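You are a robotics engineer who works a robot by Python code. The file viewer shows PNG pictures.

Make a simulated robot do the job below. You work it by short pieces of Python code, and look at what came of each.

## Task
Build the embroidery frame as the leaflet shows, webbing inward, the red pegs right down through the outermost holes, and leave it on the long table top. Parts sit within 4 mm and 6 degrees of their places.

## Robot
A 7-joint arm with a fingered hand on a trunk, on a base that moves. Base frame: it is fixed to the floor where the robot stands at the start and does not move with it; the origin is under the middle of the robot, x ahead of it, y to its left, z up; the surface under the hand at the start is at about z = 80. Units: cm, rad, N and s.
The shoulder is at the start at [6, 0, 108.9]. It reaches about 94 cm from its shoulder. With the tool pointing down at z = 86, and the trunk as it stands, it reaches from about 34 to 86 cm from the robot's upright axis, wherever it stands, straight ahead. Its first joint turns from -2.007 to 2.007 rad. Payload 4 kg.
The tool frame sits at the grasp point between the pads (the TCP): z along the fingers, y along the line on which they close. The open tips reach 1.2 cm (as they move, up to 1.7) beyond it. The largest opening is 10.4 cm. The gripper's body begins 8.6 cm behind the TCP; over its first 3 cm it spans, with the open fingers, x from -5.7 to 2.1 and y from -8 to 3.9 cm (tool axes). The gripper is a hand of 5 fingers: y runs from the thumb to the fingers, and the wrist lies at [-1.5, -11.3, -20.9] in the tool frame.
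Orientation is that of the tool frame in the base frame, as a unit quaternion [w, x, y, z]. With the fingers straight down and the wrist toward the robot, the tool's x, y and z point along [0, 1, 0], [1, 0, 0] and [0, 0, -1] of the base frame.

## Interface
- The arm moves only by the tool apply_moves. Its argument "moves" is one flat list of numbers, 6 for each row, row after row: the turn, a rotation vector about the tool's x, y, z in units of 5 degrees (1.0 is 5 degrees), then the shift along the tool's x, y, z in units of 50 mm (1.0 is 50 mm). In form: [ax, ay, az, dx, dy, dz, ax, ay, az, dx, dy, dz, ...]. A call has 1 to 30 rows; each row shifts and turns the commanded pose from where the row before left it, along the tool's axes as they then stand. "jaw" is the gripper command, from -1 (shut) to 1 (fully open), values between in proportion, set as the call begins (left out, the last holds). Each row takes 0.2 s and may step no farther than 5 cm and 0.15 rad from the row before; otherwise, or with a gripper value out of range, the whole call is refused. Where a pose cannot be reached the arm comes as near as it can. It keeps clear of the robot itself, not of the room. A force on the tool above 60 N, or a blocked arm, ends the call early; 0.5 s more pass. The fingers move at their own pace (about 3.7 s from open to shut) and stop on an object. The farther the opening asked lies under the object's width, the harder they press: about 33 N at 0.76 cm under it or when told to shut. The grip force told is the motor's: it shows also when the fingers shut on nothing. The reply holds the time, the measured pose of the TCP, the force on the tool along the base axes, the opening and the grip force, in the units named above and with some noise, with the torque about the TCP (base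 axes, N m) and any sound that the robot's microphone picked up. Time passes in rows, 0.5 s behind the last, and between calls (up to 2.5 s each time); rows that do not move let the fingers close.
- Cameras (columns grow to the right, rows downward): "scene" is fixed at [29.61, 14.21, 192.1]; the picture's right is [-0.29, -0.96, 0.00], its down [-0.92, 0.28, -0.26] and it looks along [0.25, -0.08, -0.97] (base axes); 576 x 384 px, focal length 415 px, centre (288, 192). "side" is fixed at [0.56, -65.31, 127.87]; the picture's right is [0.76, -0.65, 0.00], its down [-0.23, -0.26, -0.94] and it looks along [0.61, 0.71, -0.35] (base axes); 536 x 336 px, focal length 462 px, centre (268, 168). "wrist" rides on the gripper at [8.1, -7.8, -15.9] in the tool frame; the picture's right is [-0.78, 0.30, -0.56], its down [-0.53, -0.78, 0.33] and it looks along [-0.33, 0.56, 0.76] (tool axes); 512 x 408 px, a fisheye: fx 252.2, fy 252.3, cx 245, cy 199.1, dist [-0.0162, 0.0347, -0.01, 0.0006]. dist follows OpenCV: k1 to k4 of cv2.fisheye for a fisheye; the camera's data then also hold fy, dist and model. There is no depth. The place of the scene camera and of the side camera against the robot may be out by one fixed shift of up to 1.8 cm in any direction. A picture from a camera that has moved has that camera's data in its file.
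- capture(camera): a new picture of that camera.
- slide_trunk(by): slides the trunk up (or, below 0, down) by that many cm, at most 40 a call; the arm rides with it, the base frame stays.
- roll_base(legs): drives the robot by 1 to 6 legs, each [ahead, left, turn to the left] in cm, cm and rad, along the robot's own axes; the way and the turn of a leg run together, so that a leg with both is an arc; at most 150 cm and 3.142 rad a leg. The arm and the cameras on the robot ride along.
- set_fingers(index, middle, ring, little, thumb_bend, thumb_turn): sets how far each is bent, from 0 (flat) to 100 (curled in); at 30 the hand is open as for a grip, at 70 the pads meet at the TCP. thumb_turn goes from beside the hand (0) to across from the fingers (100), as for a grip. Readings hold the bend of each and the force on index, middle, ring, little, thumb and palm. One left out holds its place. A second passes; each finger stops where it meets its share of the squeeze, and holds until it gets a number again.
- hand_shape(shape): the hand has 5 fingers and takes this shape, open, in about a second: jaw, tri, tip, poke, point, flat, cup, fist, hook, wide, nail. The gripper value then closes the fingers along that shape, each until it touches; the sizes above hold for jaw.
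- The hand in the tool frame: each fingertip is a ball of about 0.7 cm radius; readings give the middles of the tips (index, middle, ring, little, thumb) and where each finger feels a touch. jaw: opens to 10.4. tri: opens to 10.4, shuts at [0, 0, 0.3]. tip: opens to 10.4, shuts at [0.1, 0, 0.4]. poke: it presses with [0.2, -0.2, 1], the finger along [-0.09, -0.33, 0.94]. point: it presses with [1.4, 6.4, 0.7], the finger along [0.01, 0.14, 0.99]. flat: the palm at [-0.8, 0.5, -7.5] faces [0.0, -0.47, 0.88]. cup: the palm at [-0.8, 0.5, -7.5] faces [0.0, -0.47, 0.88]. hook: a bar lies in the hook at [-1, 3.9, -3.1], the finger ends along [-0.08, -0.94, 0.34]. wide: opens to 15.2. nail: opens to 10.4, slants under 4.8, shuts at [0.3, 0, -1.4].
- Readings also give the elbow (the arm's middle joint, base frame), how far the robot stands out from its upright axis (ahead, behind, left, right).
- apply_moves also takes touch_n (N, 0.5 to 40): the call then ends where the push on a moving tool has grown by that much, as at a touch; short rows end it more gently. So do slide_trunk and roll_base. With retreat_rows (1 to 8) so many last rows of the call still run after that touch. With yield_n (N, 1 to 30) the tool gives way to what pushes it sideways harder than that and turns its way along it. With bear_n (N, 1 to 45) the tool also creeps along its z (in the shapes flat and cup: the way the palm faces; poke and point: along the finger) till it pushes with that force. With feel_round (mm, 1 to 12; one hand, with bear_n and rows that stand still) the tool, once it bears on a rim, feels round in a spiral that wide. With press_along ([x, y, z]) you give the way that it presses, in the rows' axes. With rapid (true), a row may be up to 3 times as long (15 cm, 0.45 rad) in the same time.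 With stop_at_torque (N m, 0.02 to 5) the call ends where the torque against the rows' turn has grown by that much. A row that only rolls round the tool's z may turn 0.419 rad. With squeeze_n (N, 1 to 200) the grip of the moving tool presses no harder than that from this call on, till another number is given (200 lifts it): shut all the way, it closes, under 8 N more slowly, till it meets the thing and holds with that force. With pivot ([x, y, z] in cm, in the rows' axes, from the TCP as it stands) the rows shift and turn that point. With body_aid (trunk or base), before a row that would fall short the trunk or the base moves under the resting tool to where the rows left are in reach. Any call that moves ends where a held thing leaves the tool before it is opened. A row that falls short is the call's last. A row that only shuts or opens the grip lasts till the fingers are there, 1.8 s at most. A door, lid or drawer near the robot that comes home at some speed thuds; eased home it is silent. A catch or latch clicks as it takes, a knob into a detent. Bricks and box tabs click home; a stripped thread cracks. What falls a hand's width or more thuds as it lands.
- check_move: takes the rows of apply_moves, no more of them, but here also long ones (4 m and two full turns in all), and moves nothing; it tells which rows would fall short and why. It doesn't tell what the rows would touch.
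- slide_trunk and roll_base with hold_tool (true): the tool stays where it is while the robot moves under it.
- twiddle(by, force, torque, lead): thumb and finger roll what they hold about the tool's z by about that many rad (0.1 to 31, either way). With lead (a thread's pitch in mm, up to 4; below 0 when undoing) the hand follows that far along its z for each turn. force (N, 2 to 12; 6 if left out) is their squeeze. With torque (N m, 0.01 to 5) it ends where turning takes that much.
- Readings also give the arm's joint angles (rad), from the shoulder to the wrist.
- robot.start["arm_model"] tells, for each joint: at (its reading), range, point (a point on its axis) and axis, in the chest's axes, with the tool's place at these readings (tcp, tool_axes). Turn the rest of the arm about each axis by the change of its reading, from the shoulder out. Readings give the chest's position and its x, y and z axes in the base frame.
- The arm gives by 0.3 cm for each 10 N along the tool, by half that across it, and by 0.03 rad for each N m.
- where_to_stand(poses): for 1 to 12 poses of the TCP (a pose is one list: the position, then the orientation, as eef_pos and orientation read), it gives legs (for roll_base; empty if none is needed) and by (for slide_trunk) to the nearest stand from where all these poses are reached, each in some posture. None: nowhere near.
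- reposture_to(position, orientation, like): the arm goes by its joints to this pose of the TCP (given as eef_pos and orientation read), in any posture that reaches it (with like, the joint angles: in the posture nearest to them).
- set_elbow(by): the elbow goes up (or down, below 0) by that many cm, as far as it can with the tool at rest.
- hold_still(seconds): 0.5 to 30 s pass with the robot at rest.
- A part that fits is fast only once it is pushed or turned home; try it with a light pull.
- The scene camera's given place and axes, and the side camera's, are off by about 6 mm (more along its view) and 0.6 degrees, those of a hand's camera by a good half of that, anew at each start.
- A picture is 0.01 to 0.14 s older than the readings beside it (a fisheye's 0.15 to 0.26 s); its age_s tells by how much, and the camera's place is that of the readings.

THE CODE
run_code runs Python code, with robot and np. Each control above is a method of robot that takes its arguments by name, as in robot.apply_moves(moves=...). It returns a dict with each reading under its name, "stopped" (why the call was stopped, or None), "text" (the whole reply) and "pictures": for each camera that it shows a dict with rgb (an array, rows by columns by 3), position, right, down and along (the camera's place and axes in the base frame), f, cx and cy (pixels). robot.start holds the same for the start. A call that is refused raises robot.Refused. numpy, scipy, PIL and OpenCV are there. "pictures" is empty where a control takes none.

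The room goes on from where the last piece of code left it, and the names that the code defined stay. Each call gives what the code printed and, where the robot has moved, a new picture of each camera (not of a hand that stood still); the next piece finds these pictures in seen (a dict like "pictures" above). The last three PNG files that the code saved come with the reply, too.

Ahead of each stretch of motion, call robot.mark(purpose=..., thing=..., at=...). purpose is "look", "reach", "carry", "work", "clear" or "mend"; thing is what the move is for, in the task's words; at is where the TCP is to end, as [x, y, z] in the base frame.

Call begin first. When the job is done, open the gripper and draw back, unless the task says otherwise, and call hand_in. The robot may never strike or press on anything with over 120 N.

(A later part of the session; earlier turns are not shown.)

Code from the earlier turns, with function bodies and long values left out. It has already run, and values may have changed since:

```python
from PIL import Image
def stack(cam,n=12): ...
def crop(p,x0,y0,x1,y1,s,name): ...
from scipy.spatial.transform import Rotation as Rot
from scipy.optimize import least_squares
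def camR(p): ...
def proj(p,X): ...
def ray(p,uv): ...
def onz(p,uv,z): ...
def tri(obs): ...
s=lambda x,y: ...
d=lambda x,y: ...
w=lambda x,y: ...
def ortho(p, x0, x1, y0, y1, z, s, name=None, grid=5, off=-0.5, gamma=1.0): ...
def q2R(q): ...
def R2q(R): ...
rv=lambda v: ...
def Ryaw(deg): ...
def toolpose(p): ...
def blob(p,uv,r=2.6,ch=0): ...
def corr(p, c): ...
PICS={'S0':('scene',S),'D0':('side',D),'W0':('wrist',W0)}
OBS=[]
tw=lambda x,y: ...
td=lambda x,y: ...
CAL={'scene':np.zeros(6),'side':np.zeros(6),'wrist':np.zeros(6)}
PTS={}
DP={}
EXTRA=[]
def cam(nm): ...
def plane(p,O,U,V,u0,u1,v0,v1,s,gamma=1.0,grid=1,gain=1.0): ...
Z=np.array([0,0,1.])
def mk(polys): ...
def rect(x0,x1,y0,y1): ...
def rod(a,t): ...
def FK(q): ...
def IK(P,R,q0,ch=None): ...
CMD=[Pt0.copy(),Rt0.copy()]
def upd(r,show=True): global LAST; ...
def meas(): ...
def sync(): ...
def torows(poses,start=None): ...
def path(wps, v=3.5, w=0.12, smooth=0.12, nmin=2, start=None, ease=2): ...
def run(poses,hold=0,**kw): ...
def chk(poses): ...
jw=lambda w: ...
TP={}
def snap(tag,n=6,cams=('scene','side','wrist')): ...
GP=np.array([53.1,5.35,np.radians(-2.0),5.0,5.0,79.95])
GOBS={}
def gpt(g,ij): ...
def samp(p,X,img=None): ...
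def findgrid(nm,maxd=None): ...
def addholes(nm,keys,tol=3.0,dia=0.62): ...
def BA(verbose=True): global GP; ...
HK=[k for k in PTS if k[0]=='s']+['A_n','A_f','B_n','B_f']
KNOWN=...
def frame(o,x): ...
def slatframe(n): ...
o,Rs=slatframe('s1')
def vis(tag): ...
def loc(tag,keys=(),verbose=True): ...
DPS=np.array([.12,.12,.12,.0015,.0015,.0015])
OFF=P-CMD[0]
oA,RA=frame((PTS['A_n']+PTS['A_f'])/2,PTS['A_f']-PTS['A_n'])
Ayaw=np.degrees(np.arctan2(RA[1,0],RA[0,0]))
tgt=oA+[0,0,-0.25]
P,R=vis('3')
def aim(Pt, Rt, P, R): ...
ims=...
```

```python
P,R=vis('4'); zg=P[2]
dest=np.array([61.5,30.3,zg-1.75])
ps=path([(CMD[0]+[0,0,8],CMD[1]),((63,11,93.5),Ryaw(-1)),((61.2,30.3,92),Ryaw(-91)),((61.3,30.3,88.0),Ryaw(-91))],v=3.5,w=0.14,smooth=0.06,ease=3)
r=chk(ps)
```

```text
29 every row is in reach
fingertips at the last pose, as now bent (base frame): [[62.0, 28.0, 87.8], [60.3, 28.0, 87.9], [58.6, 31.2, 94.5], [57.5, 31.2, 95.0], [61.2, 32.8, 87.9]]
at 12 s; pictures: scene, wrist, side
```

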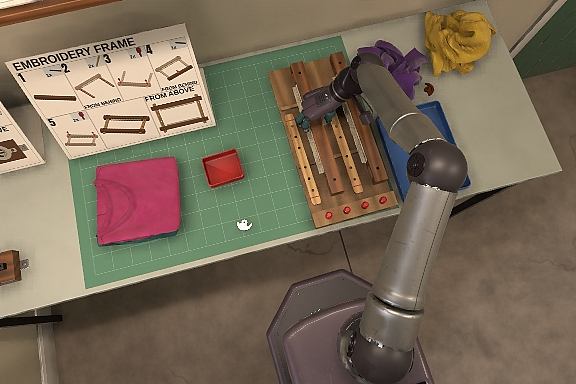

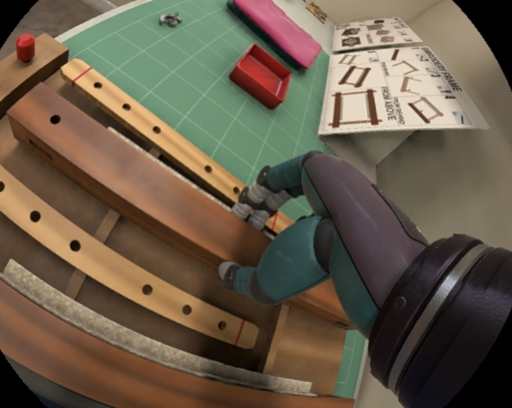

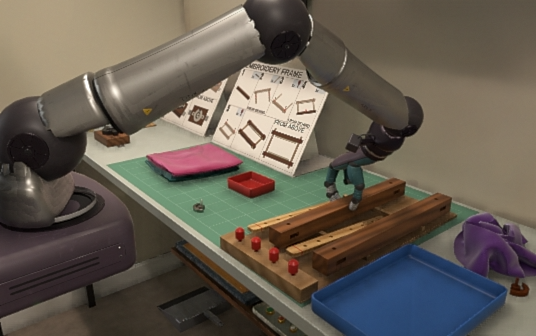

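```python
robot.mark(purpose='carry',thing='rail',at=dest.tolist())
run(path([(CMD[0]+[0,0,7],CMD[1])],v=2.2),hold=2)
snap('5'); loc('5',[k for k in HK if k[0]!='A']);
u4=blob(cam('W4'),proj(cam('W4'),PTS['A_n']),6); print(u4,blob(cam('W5'),u4,6))
```

```text
t 14.1 stop None P [71.67 -7.16 91.99] err [-0.17  -0.027  0.217] rerr [ 0.   -0.38 -0.2 ]
  F [0.2, 0.3, -2.5] T [0.01, 0.0, -0.03] w 3.21 gf 19.7 [8.8, 9.0, 0.1, 0.1, 18.0, 0.1] q [0.562, 1.038, 0.527, 1.04, 0.182, 1.285, -1.857]
  tips [[0.92, 2.43, 0.32], [-0.82, 2.46, 0.33], [-2.47, -0.4, -6.64], [-3.67, -0.38, -7.18], [0.04, -2.37, 0.32]] bend [57.0, 57.0, 100.0, 100.0, 57.0, 100.0]
   {'mean force': [-0.4, 0.07, -3.18], 'touch': [[0.92, 2.05, 0.37], [-0.76, 2.0, 0.32], None, None, [-0.06, -1.87, 0.31]], "joints allow a turn about the tool's z of": [4.363, -1.047]}
loc 5 6 23 rms 0.11 P [71.606 -7.071 91.853] -cmd [-0.234  0.062  0.08 ] [ 0.167 -0.427 -0.22 ] -read [ 0.069  0.029 -0.047] [ 0.229 -0.201 -0.063]
[ 55.282 119.548] [ 55.212 120.763]
at 14 s; pictures: scene, wrist, side
```

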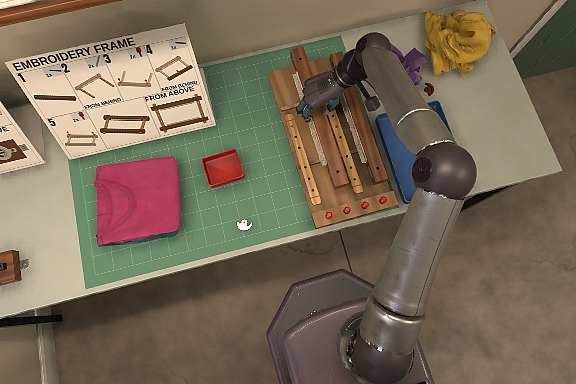

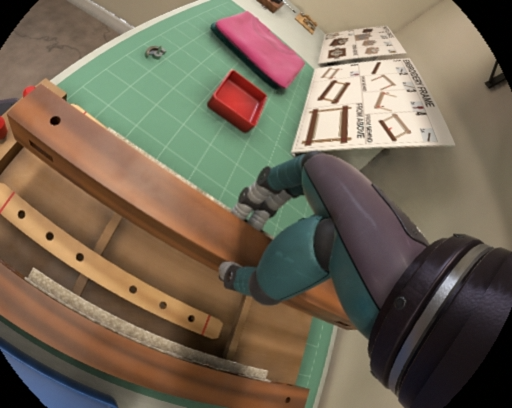

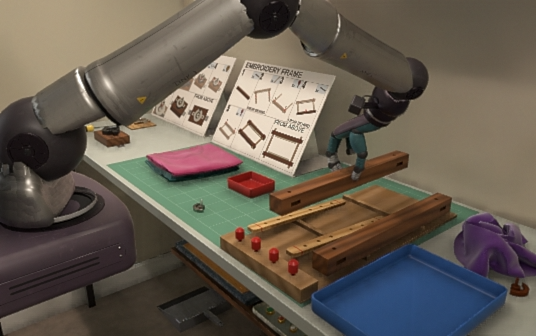

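```python
ps=path([((63,11,93),Ryaw(-1)),((61.3,30.3,91),Ryaw(-91)),((61.4,30.3,88.0),Ryaw(-91))],v=3.5,w=0.13,smooth=0.06,ease=3)
r=chk(ps); assert 'every row' in r['text']
run(ps)
snap('6'); loc('6',[]);
print(blob(cam('W6'),u4,6))
crop(PICS['W6'][1],0,0,512,408,3,'a.png')
```

```text
29 every row is in reach
fingertips at the last pose, as now bent (base frame): [[62.1, 28.0, 87.8], [60.4, 28.0, 87.9], [58.8, 30.9, 94.8], [57.6, 31.0, 95.3], [61.3, 32.8, 87.9]]
t 20.9 stop None P [61.34 30.53 88.18] err [-0.06  0.23  0.18] rerr [0.  0.  0.2]
  F [0.3, 0.3, -3.4] T [0.0, 0.02, 0.05] w 3.2 gf 20.1 [9.6, 8.8, 0.0, 0.0, 18.3, 0.0] q [-1.241, 1.426, -1.319, 1.019, 0.696, 1.621, 1.869]
  tips [[0.92, 2.43, 0.32], [-0.84, 2.34, 0.47], [-2.47, -0.4, -6.64], [-3.67, -0.38, -7.18], [0.02, -2.38, 0.28]] bend [57.0, 57.0, 100.0, 100.0, 58.0, 100.0]
   {'touch': [[0.91, 2.07, 0.36], [-0.87, 1.95, 0.4], None, None, [0.06, -1.92, 0.36]], "joints allow a turn about the tool's z of": [1.047, -5.411]}
loc 6 0 19 rms 0.12 P [61.293 30.681 88.189] -cmd [-0.107  0.381  0.189] [0.079 0.078 0.278] -read [ 0.092  0.192 -0.044] [0.025 0.008 0.006]
[ 55.73 121.07]
at 21 s; pictures: scene, wrist, side, a.png
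```

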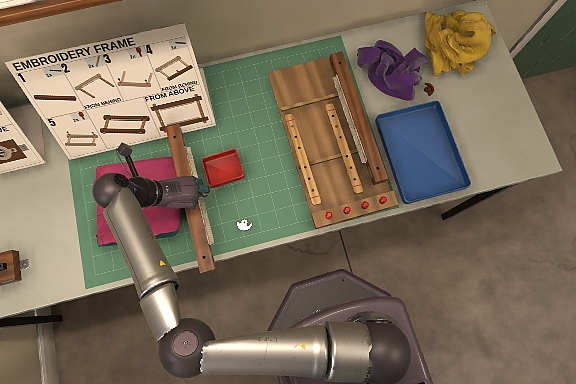

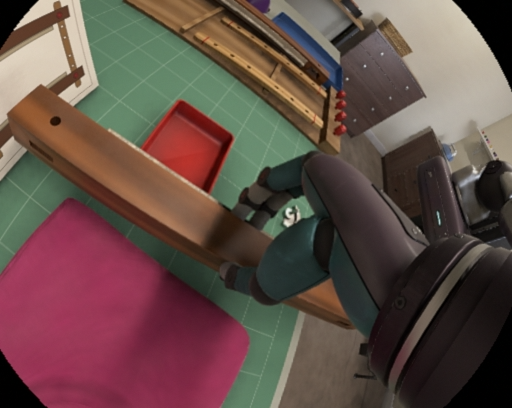

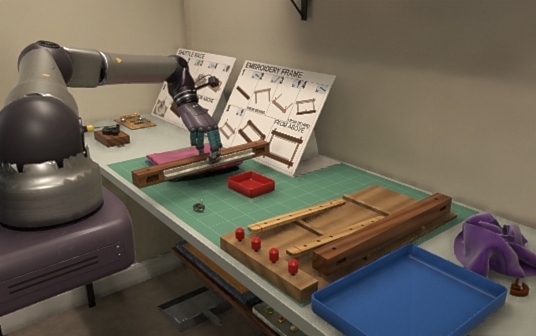

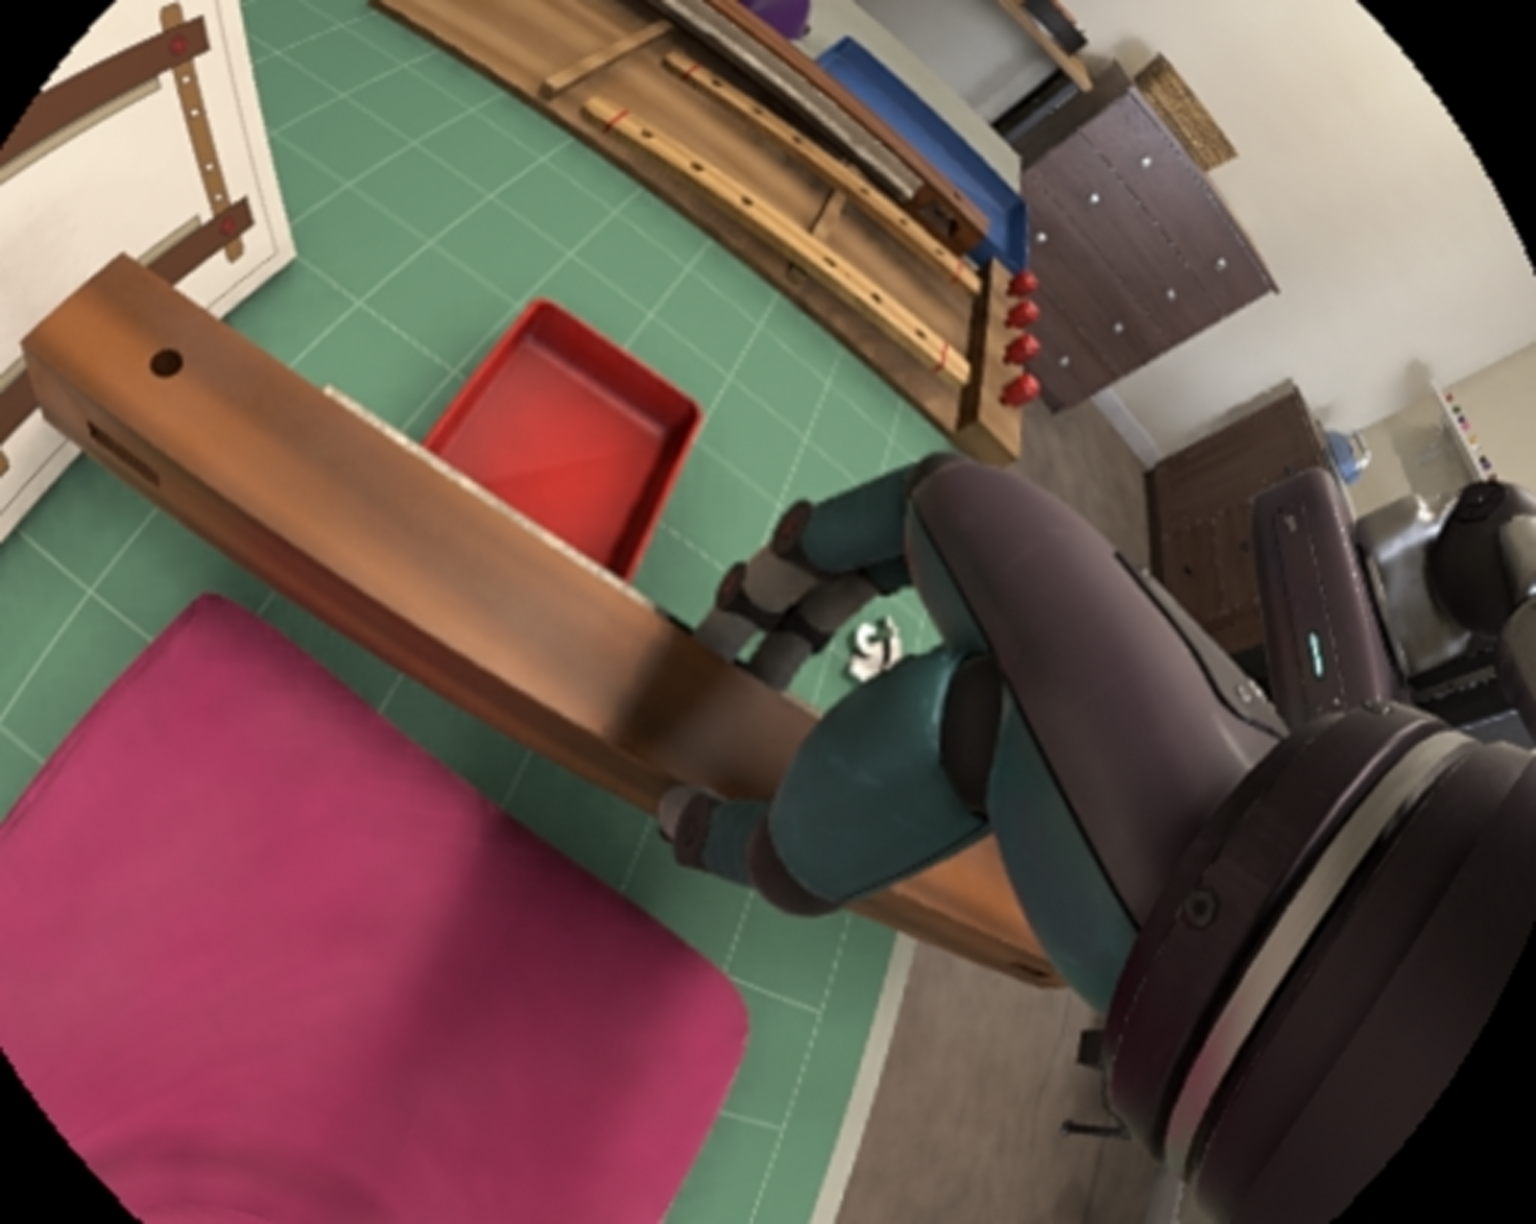

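```python
for k,u in (('leaf',(297,257)),('box_fr',(541,295)),('box_nr',(707,410))): OBS.append(('W6',k,np.array(u)/3,0.9))
print(addholes('W6',['s1_%d'%i for i in range(6)],2))
sd=BA()
for k in ('leaf','box_fr','box_nr','box_fl','box_nl','blk_nl'): print(k,PTS[k])
print('cloth',tri([(cam('W6'),np.array([207,592])/3),(cam('W2'),np.array([848,275])/3),(cam('S0'),np.array([50+376/3,472/3]))]))
print('cloth edge',onz(cam('W6'),np.array([[207,592],[260,618],[500,806],[720,965]])/3,82.9))
print('leaf edge',onz(cam('W6'),np.array([[297,257],[225,320],[75,462],[0,543]])/3,80.1))
print('table edge',onz(cam('W6'),np.array([[916,945],[835,1220]])/3,79.9),onz(cam('W6'),np.array([[897,935],[810,1220]])/3,80))
P6,R6=vis('6'); P4,R4=vis('4')
for k in ('A_n','A_f'):
    X=P6+R6@R4.T@(PTS[k]-P4); print(k,X, onz(cam('S6'),blob(cam('S6'),proj(cam('S6'),X),2.2),X[2]))
print(onz(cam('W6'),blob(cam('W6'),u4,6),X[2]),P6)
```

```text
[('s1_0', [-0.5, 0.4]), ('s1_1', [-0.2, 0.1]), ('s1_2', [-0.1, 0.2]), ('s1_3', [-0.2, 0.3]), ('s1_4', [-0.6, 0.3]), ('s1_5', [0.1, 0.0])]
S0 38 36 rms [np.float64(0.46), np.float64(0.07)] [[0.0, -0.2]]
D0 34 26 rms [np.float64(0.3), np.float64(0.12)] [[0.3, 1.0], [-0.4, -0.5], [0.2, 0.2], [-0.8, 0.1], [-0.0, -0.0]]
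W0 35 21 rms [np.float64(0.25), np.float64(0.16)] [[-0.2, 0.2], [0.0, -0.3], [-0.1, 0.4]]
W1 12 17 rms [np.float64(0.08), np.float64(0.18)] []
D2 0 0 rms [] [[-0.3, 0.2], [0.2, -0.2], [-0.2, -0.3]]
W2 18 22 rms [np.float64(0.21), np.float64(0.11)] [[0.3, -0.9], [-0.3, -0.1]]
W3 11 22 rms [np.float64(0.06), np.float64(0.1)] []
W4 10 22 rms [np.float64(0.07), np.float64(0.11)] []
W5 6 23 rms [np.float64(0.07), np.float64(0.11)] []
W6 9 19 rms [np.float64(0.23), np.float64(0.1)] []
grid [52.663  5.382 -0.037  4.988  4.995 80.061] [0.056 0.05  0.002 0.005 0.006 0.063]
scene [0.147 0.737 0.728] [-0.319  0.092 -0.24 ] sd [0.247 0.206 0.136] [0.102 0.119 0.092]
side [-0.75   1.133 -0.752] [-0.002  0.068  0.188] sd [0.126 0.067 0.104] [0.04  0.083 0.05 ]
wrist [0.008 0.25  0.016] [ 0.249  0.25  -0.128] sd [0.036 0.036 0.076] [0.064 0.056 0.078]
W0 [ 0.083  0.074 -0.051] [-0.079 -0.111 -0.01 ]
W1 [ 0.01   0.049 -0.118] [-0.03  -0.105 -0.031]
W2 [ 0.02  -0.039  0.21 ] [-0.046 -0.011 -0.019]
W3 [ 0.066  0.001 -0.102] [0.087 0.012 0.032]
W4 [0.008 0.046 0.105] [ 0.067  0.113 -0.004]
W5 [-0.059  0.014  0.031] [0.032 0.176 0.012]
W6 [-0.066  0.066 -0.032] [-0.033  0.007  0.006]
leaf [81.512 19.567 80.448]
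box_fr [72.062 16.196 82.863]
box_nr [63.762 15.826 82.824]
box_fl [71.936 25.707 82.844]
box_nl [63.694 25.563 82.83 ]
blk_nl [44.589  1.591 82.698]
cloth (array([74.737, 32.789, 82.552]), [array([ 1.145, -0.458]), array([-0.695,  0.   ]), array([-0.632, -0.556])])
cloth edge [[74.709 32.971 82.9  ]
 [72.996 32.724 82.9  ]
 [64.424 33.808 82.9  ]
 [55.805 35.475 82.9  ]]
leaf edge [[81.63  19.272 80.1  ]
 [81.659 23.624 80.1  ]
 [82.065 31.36  80.1  ]
 [82.343 34.999 80.1  ]]
table edge [[44.068 31.22  79.9  ]
 [44.522 44.174 79.9  ]] [[45.512 31.156 80.   ]
 [46.008 44.246 80.   ]]
A_n [77.679 30.475 88.391] [77.677 30.572 88.391]
A_f [44.685 30.791 88.441] [44.683 30.755 88.441]
[77.607 30.661 88.441] [61.222 30.586 88.198]
at 21 s; pictures: none, as the robot has not moved
```

```python
P0,R0=CMD[0].copy(),CMD[1].copy()
dz=np.array([.5,1,1.5,2,2.5,3,3.5,4,4.35,4.6,4.75,4.88,5.0,5.1])
ps=[(P0+np.array([0.33,-0.43,0])*min(1,z/1.5)-[0,0,z],rv([0,0,np.radians(-0.5)*min(1,z/1.5)])@R0) for z in dz]
r=run(ps,touch_n=4)
snap('7'); loc('7',[]);
```

```text
t 24.1 stop None P [61.54 29.94 83.23] err [-0.19  0.07  0.33] rerr [0.   0.11 0.24]
  F [0.2, 0.3, -0.5] T [0.0, -0.06, 0.01] w 3.21 gf 19.9 [9.8, 9.1, 0.0, 0.0, 18.5, 0.0] q [-1.223, 1.504, -1.292, 1.009, 0.745, 1.569, 1.901]
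  tips [[0.92, 2.43, 0.32], [-0.84, 2.34, 0.47], [-2.47, -0.4, -6.64], [-3.67, -0.38, -7.18], [0.02, -2.38, 0.28]] bend [57.0, 57.0, 100.0, 100.0, 58.0, 100.0]
   {'touch': [[0.87, 2.0, 0.42], [-0.9, 1.99, 0.42], None, None, [-0.04, -1.85, 0.26]], "joints allow a turn about the tool's z of": [1.047, -5.411]}
loc 7 0 16 rms 0.07 P [61.483 30.018 83.239] -cmd [-0.247  0.148  0.339] [-0.022  0.102  0.271] -read [ 0.072 -0.08   0.058] [ 0.007 -0.018 -0.001]
at 24 s; pictures: scene, wrist, side
```

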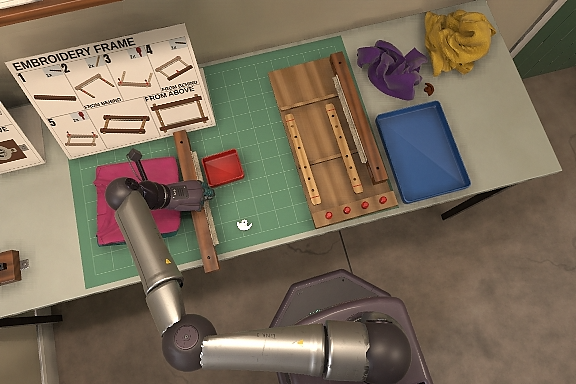

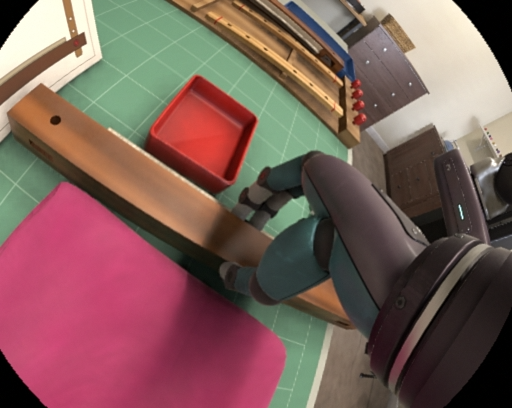

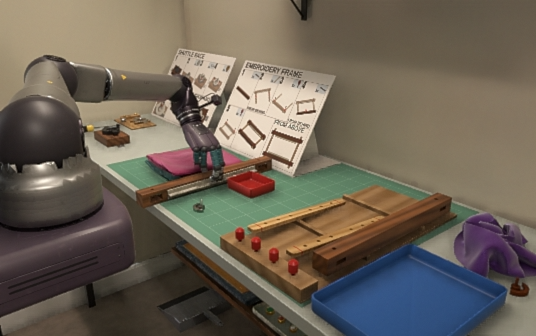

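```python
robot.mark(purpose='clear',thing='rail',at=[61.5,30.0,89.0])
run([],hold=1,jaw=jw(4.3))
o1,Rs1=slatframe('s1'); o2,Rs2=slatframe('s2'); print(o1,Rs1[:,0])
FL=np.diag([1.,-1,-1])
g1=o1+0.6*Rs1[:,0]; Rg1=Rs1@FL
robot.mark(purpose='reach',thing='slat',at=g1.tolist())
ps=path([(CMD[0]+[0,0,6],CMD[1]),(g1+8*Rs1[:,2]+[0,3,0],Rg1),(g1+2.5*Rs1[:,2]-[-.15,.2,.25],Rg1)],v=3.5,smooth=0.12,ease=3)
r=chk(ps); assert 'every row' in r['text']
run(ps)
HK2=[k for k in HK if k[0]!='A']
snap('8'); loc('8',HK2);
crop(PICS['W8'][1],0,0,400,408,3,'a.png')
```

```text
t 25.6 stop None P [61.59 29.94 83.06] err [-0.14  0.07  0.16] rerr [0.   0.11 0.24]
  F [0.1, -0.2, -0.5] T [-0.03, -0.03, -0.01] w 4.35 gf 0.0 [0.0, 0.0, 0.1, 0.0, 0.0, 0.0] q [-1.223, 1.504, -1.292, 1.009, 0.745, 1.567, 1.902]
  tips [[0.92, 2.79, 0.32], [-0.86, 2.75, 0.4], [-2.5, -0.76, -5.83], [-3.76, -0.76, -6.38], [0.0, -2.98, 0.31]] bend [54.0, 54.0, 97.0, 98.0, 53.0, 100.0]
   {'mean force': [0.06, -0.43, 0.23], "joints allow a turn about the tool's z of": [1.047, -5.411]}
[64.343 -0.891 82.535] [ 0.997 -0.017 -0.069]
15 every row is in reach
fingertips at the last pose, as now bent (base frame): [[65.9, -3.8, 84.5], [64.1, -3.7, 84.6], [63.0, -0.1, 90.9], [61.9, -0.1, 91.6], [65.1, 2.0, 84.7]]
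t 29.1 stop None P [65.01 -0.91 85.1 ] err [-0.254  0.194  0.362] rerr [ 0.07 -0.06 -0.17]
  F [-0.1, 0.2, -0.4] T [-0.01, 0.0, 0.0] w 4.34 gf 0.0 [0.0, 0.0, 0.1, 0.0, 0.0, 0.0] q [-0.922, 1.391, -1.293, 1.506, 0.707, 1.107, 1.278]
  tips [[0.92, 2.79, 0.32], [-0.86, 2.75, 0.4], [-2.52, -0.67, -5.54], [-3.58, -0.82, -6.14], [0.0, -2.98, 0.31]] bend [54.0, 54.0, 95.0, 96.0, 52.0, 100.0]
   {"joints allow a turn about the tool's z of": [1.745, -5.061]}
loc 8 8 11 rms 0.37 P [64.888 -0.845 85.21 ] -cmd [-0.375  0.259  0.472] [ 0.124 -0.129 -0.14 ] -read [-0.056  0.206  0.158] [ 0.04   0.021 -0.027]
at 29 s; pictures: scene, wrist, side, a.png
```

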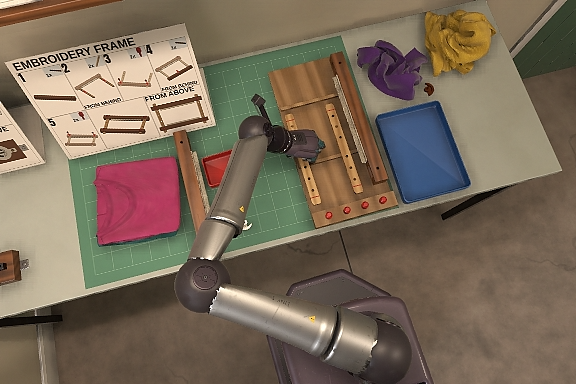

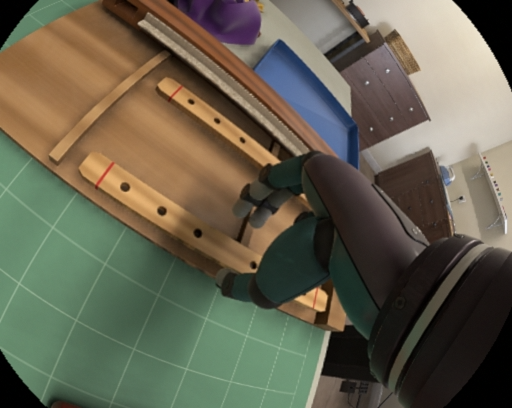

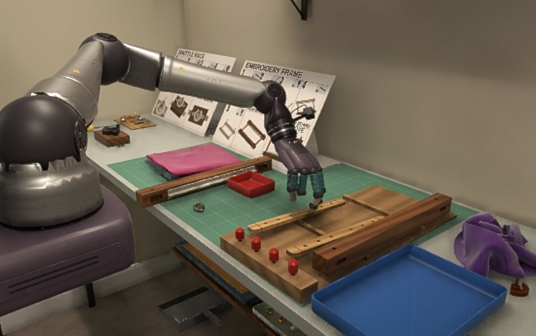

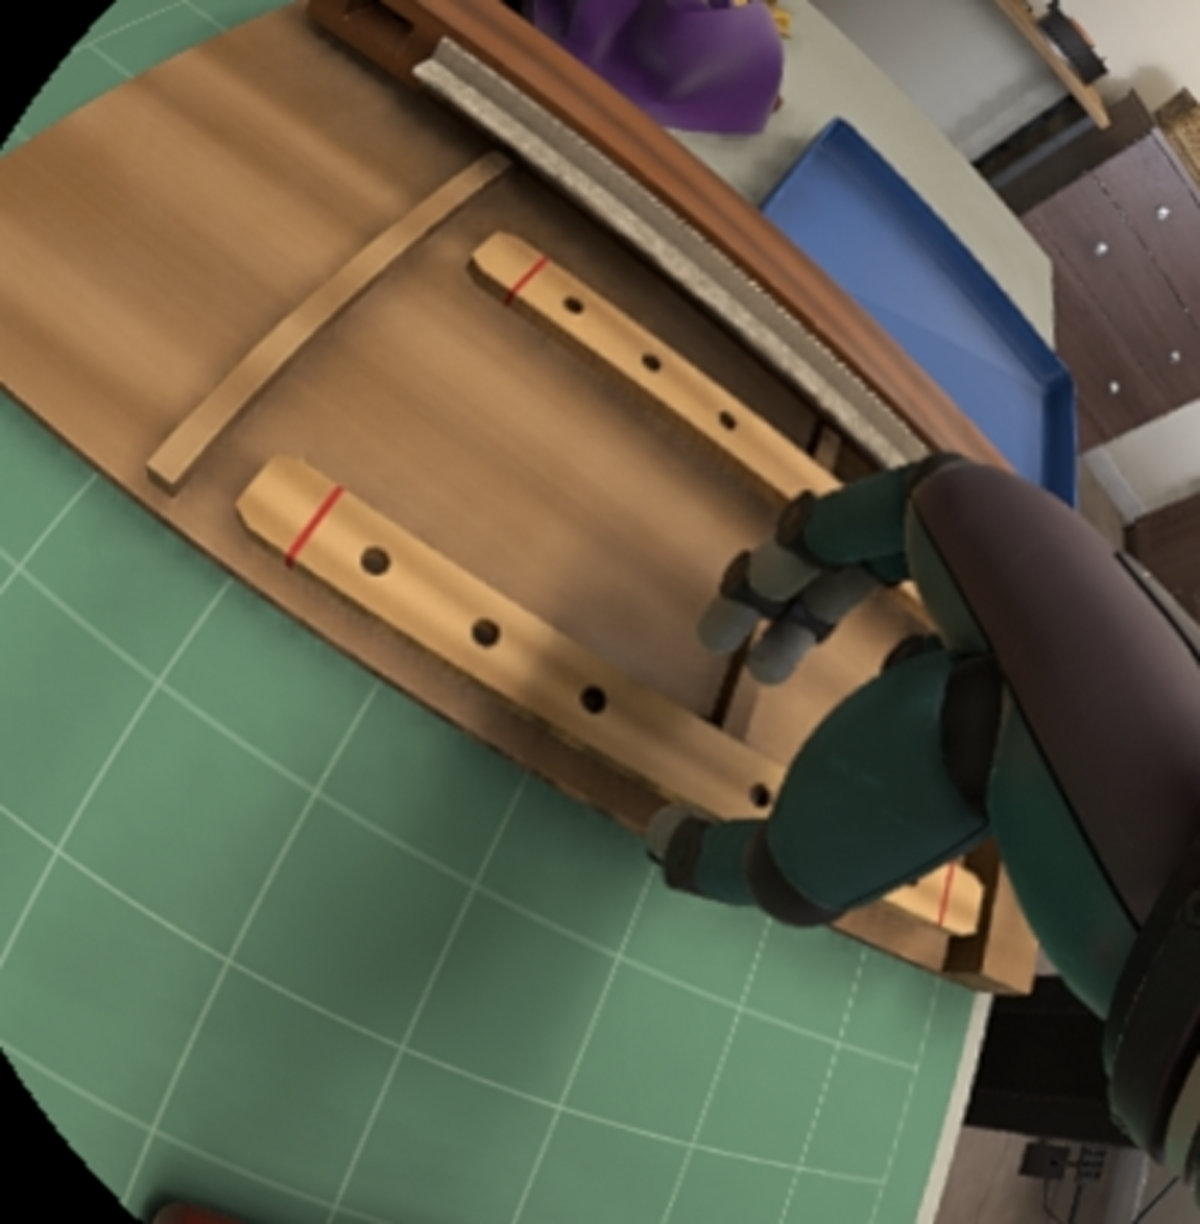

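```python
OBS[:]=[o for o in OBS if not(o[0]=='W8' and o[1] in('s1_0','s1_1','s1_2','s2_0','s2_1','s2_2','B_n'))]
TT=np.array([-10,-6.5,-3,3,3+3.5,10])
def slatcon(g):
    r=[]
    for n in('s1','s2'):
        X=np.array([g('%s_%d'%(n,i)) for i in range(6)]); a=TT@X; a/=np.linalg.norm(a); r.append((X-X.mean(0)-TT[:,None]*a)/0.01)
    return np.array(r)
EXTRA.append(slatcon)
P,R,ft=TP['8']
KNOWN+= [('W8',P+R@ft[0],np.array([720,629])/3,0.8),('W8',P+R@ft[1],np.array([770,663])/3,0.8)]
BA()
o1,Rs1=slatframe('s1'); o2,Rs2=slatframe('s2'); print(o1,Rs1[:,0],o2,Rs2[:,0])
oB,RB=frame((PTS['B_n']+PTS['B_f'])/2,PTS['B_f']-PTS['B_n']); print(PTS['B_n'],PTS['B_f'])
ims=[plane(cam('W8'),PTS['B_f']+1.8*RB[:,1],RB[:,0],Z,-6,6,-4.2,1,100,0.6,gain=1.4),plane(cam('W8'),o2+1.2*Rs2[:,1],Rs2[:,0],Rs2[:,2],4,16,-2,3,100,0.9)]
Image.fromarray(np.vstack(ims)).save('a.png')
crop(PICS['W8'][1],70,0,200,200,7,'b.png')
crop(PICS['D8'][1],130,145,290,215,9,'c.png')
```

```text
S0 38 36 rms [np.float64(0.46), np.float64(0.07)] [[-0.2, -0.3]]
D0 34 26 rms [np.float64(0.3), np.float64(0.12)] [[0.2, 1.0], [-0.4, -0.5], [0.1, 0.2], [-0.9, 0.1], [-0.0, -0.1]]
W0 35 21 rms [np.float64(0.25), np.float64(0.16)] [[-0.2, 0.2], [0.0, -0.3], [-0.1, 0.5]]
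W1 12 17 rms [np.float64(0.08), np.float64(0.18)] []
D2 0 0 rms [] [[-0.3, 0.1], [0.2, -0.2], [-0.2, -0.3]]
W2 18 22 rms [np.float64(0.21), np.float64(0.11)] [[0.3, -0.8], [-0.3, -0.0]]
W3 11 22 rms [np.float64(0.08), np.float64(0.1)] []
W4 10 22 rms [np.float64(0.09), np.float64(0.11)] []
W5 6 23 rms [np.float64(0.05), np.float64(0.11)] []
W6 9 19 rms [np.float64(0.23), np.float64(0.11)] []
W7 0 16 rms [np.float64(0.07)] []
W8 6 11 rms [np.float64(0.08), np.float64(0.05)] [[0.4, -0.6], [-0.6, -0.3]]
grid [52.647  5.394 -0.037  4.993  5.    80.035] [0.047 0.041 0.002 0.003 0.004 0.054]
scene [0.149 0.745 0.637] [-0.324  0.087 -0.23 ] sd [0.241 0.202 0.11 ] [0.099 0.116 0.086]
side [-0.781  1.133 -0.833] [-0.008  0.078  0.186] sd [0.12  0.066 0.086] [0.037 0.077 0.048]
wrist [ 0.007  0.239 -0.026] [ 0.233  0.248 -0.128] sd [0.031 0.033 0.065] [0.058 0.05  0.072]
W0 [ 0.101  0.11  -0.043] [-0.075 -0.105 -0.009]
W1 [ 0.031  0.081 -0.103] [-0.026 -0.099 -0.027]
W2 [ 0.019 -0.03   0.24 ] [-0.042 -0.014 -0.014]
W3 [ 0.061  0.014 -0.07 ] [0.088 0.011 0.033]
W4 [0.002 0.06  0.139] [ 0.07   0.112 -0.002]
W5 [-0.059  0.019  0.058] [0.029 0.175 0.012]
W6 [-0.076  0.097 -0.019] [-0.039  0.005  0.002]
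W7 [-0.011 -0.079 -0.007] [ 0.003 -0.018  0.009]
W8 [ 0.057  0.143 -0.173] [-0.037  0.031 -0.019]
[64.338 -0.884 82.512] [ 0.997 -0.017 -0.07 ] [ 64.052 -12.849  82.5  ] [ 0.997 -0.029 -0.069]
[ 54.76  -19.002  85.177] [ 87.754 -19.498  85.17 ]
at 29 s; pictures: a.png, b.png, c.png
```

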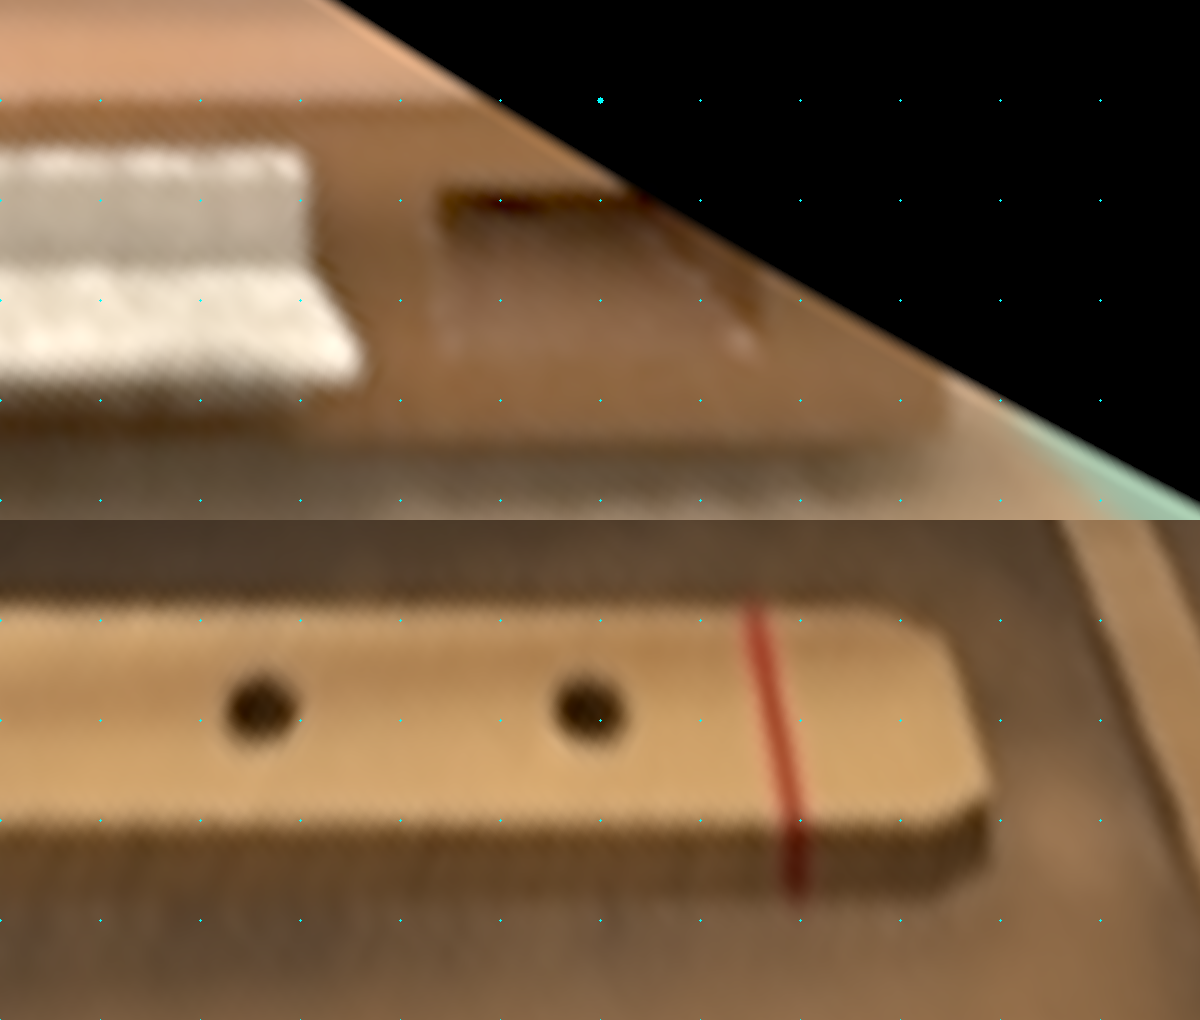

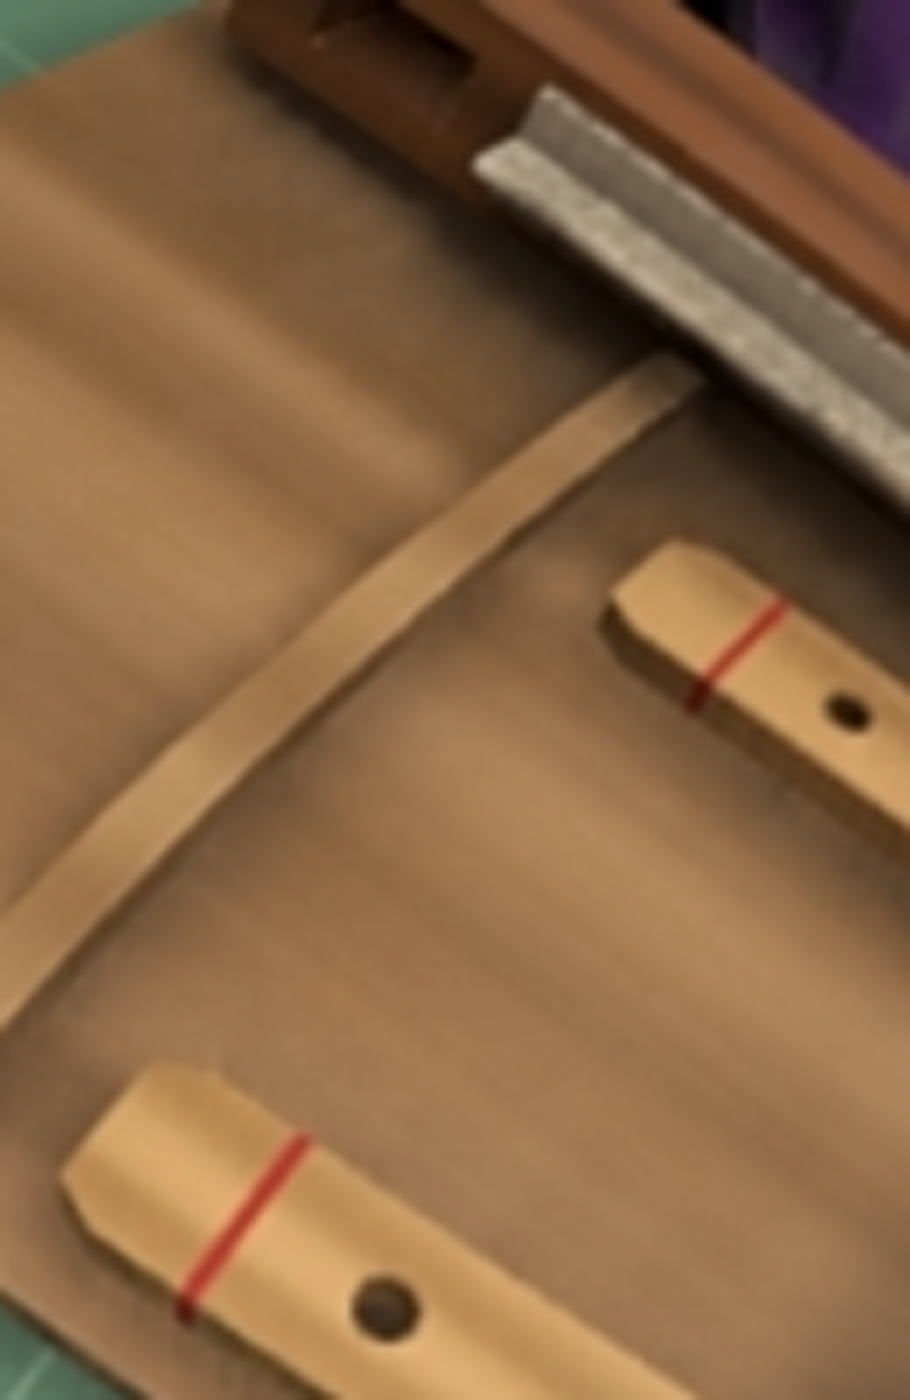

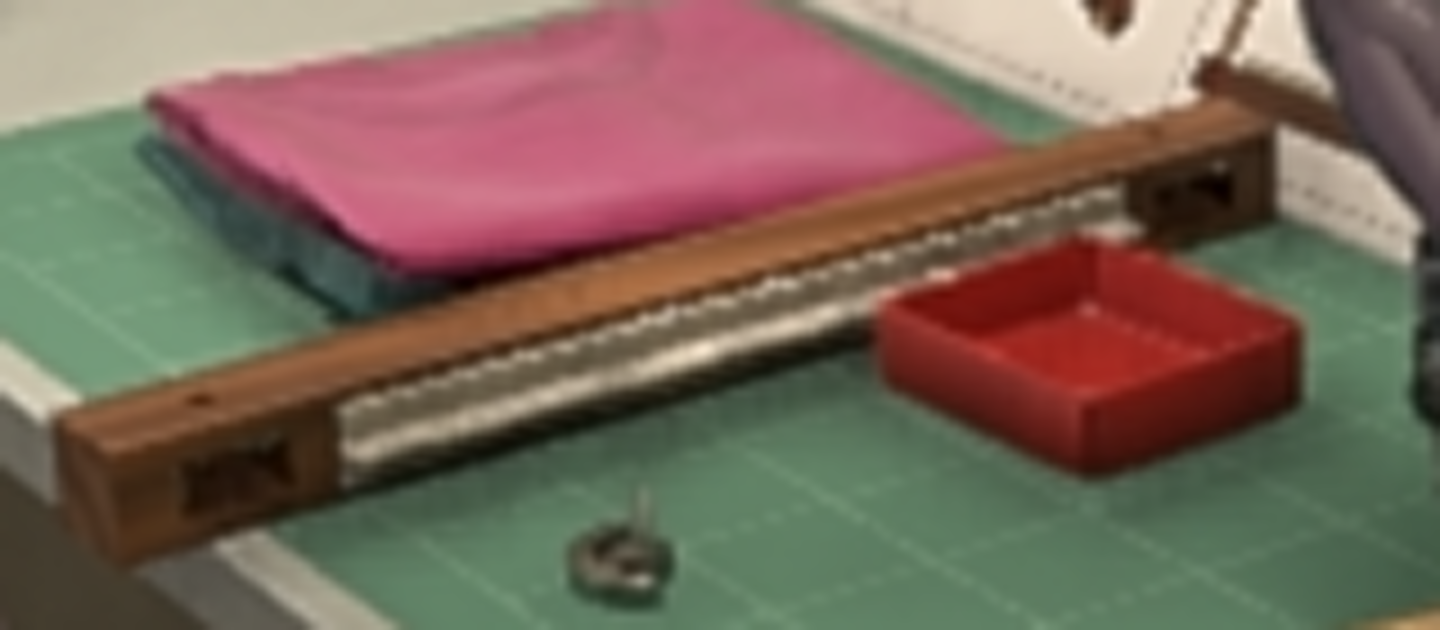

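```python
g1=o1+0.6*Rs1[:,0]; Rg1=Rs1@FL
P,R=vis('8')
run(path([aim(g1+[0,0,0.05],Rg1,P,R)],v=1.2,ease=1),hold=2,jaw=jw(3.4))
K345=['s1_3','s1_4','s1_5','s2_3','s2_4','s2_5']
snap('9'); P,R=loc('9',K345); print(R.T@(g1-P),np.degrees(Rot.from_matrix(R.T@Rg1).as_rotvec()))
```

```text
t 30.4 stop None P [65.08 -0.99 82.41] err [-0.242  0.156  0.329] rerr [ 0.08 -0.09  0.13]
  F [0.2, -0.1, 0.1] T [0.0, 0.01, 0.01] w 3.5 gf 0.1 [0.1, 0.0, 0.0, 0.1, 0.1, 0.1] q [-0.909, 1.431, -1.255, 1.496, 0.726, 1.068, 1.295]
  tips [[0.77, 2.45, 0.41], [-0.95, 2.39, 0.44], [-2.52, -0.67, -5.54], [-3.58, -0.82, -6.14], [0.08, -2.55, 0.35]] bend [57.0, 58.0, 95.0, 96.0, 56.0, 100.0]
   {'mean force': [-0.12, -0.22, -0.04], "joints allow a turn about the tool's z of": [1.92, -5.061]}
loc 9 6 9 rms 0.21 P [64.995 -1.024 82.353] -cmd [-0.327  0.122  0.272] [-0.11  -0.095  0.171] -read [-0.012  0.041 -0.038] [-0.072  0.083  0.046]
[-0.069 -0.129 -0.113] [0.234 0.007 0.286]
at 30 s; pictures: scene, wrist, side
```

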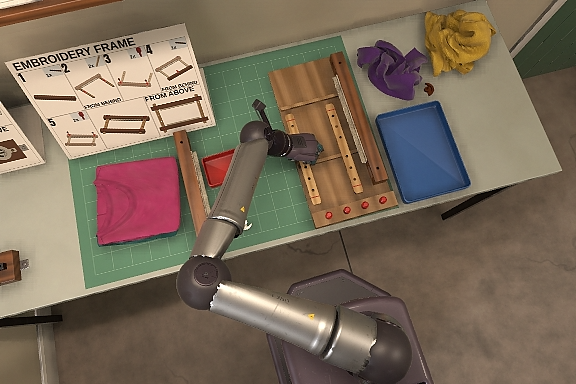

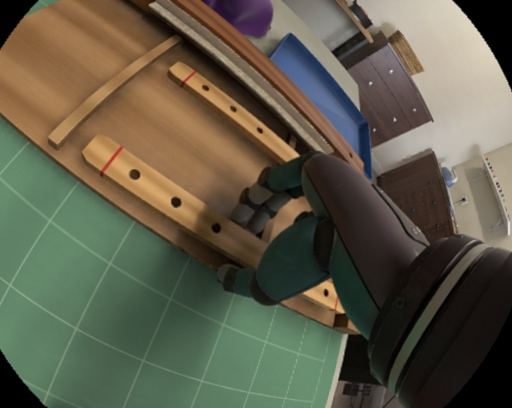

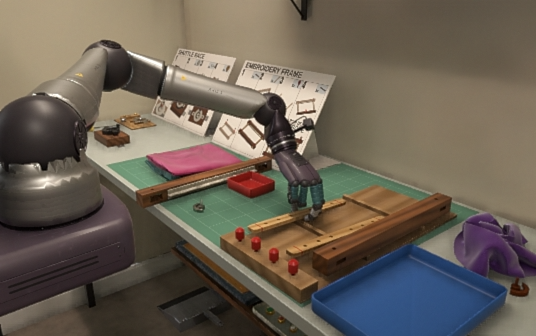

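```python
run([aim(g1+[0,0,0.02],Rg1,P,R)])
run([],hold=3,jaw=-1,squeeze_n=16)
snap('10'); P,R=loc('10',K345[3:]); print(R.T@(g1-P),np.degrees(Rot.from_matrix(R.T@Rg1).as_rotvec()))
crop(PICS['W10'][1],60,110,380,350,4,'a.png')
```

```text
t 31.1 stop None P [65.08 -0.83 82.64] err [-0.183  0.186  0.422] rerr [-0.26  0.38 -0.02]
  F [0.0, 0.2, -0.3] T [0.02, 0.02, -0.01] w 3.36 gf 0.1 [0.0, 0.1, 0.0, 0.0, 0.0, 0.0] q [-0.906, 1.429, -1.257, 1.485, 0.719, 1.087, 1.302]
  tips [[0.77, 2.45, 0.41], [-0.95, 2.39, 0.44], [-2.52, -0.67, -5.54], [-3.58, -0.82, -6.14], [0.0, -2.58, 0.27]] bend [57.0, 57.0, 95.0, 96.0, 57.0, 100.0]
   {"joints allow a turn about the tool's z of": [1.92, -5.061]}
t 32.7 stop None P [65.03 -0.82 82.65] err [-0.233  0.196  0.432] rerr [-0.26  0.38 -0.02]
  F [0.0, -0.7, 0.4] T [-0.02, -0.01, 0.01] w 1.94 gf 16.0 [7.5, 7.1, 0.0, 0.0, 14.6, 0.1] q [-0.906, 1.429, -1.257, 1.487, 0.719, 1.087, 1.302]
  tips [[0.96, 1.64, 0.34], [-0.9, 1.7, 0.36], [-2.57, -0.72, -6.18], [-3.56, -0.78, -6.75], [0.01, -1.73, 0.32]] bend [63.0, 63.0, 99.0, 100.0, 63.0, 100.0]
   {'mean force': [-0.02, -0.07, 0.04], 'touch': [[0.88, 1.27, 0.38], [-0.92, 1.15, 0.32], None, None, [-0.05, -1.2, 0.32]], "joints allow a turn about the tool's z of": [1.92, -5.061]}
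loc 10 3 10 rms 0.04 P [64.909 -0.866 82.475] -cmd [-0.354  0.15   0.257] [-0.172  0.427 -0.052] -read [ 0.028 -0.016 -0.12 ] [-0.02  -0.059  0.061]
[0.028 0.027 0.003] [ 0.055  0.52  -0.228]
at 33 s; pictures: scene, wrist, side, a.png
```

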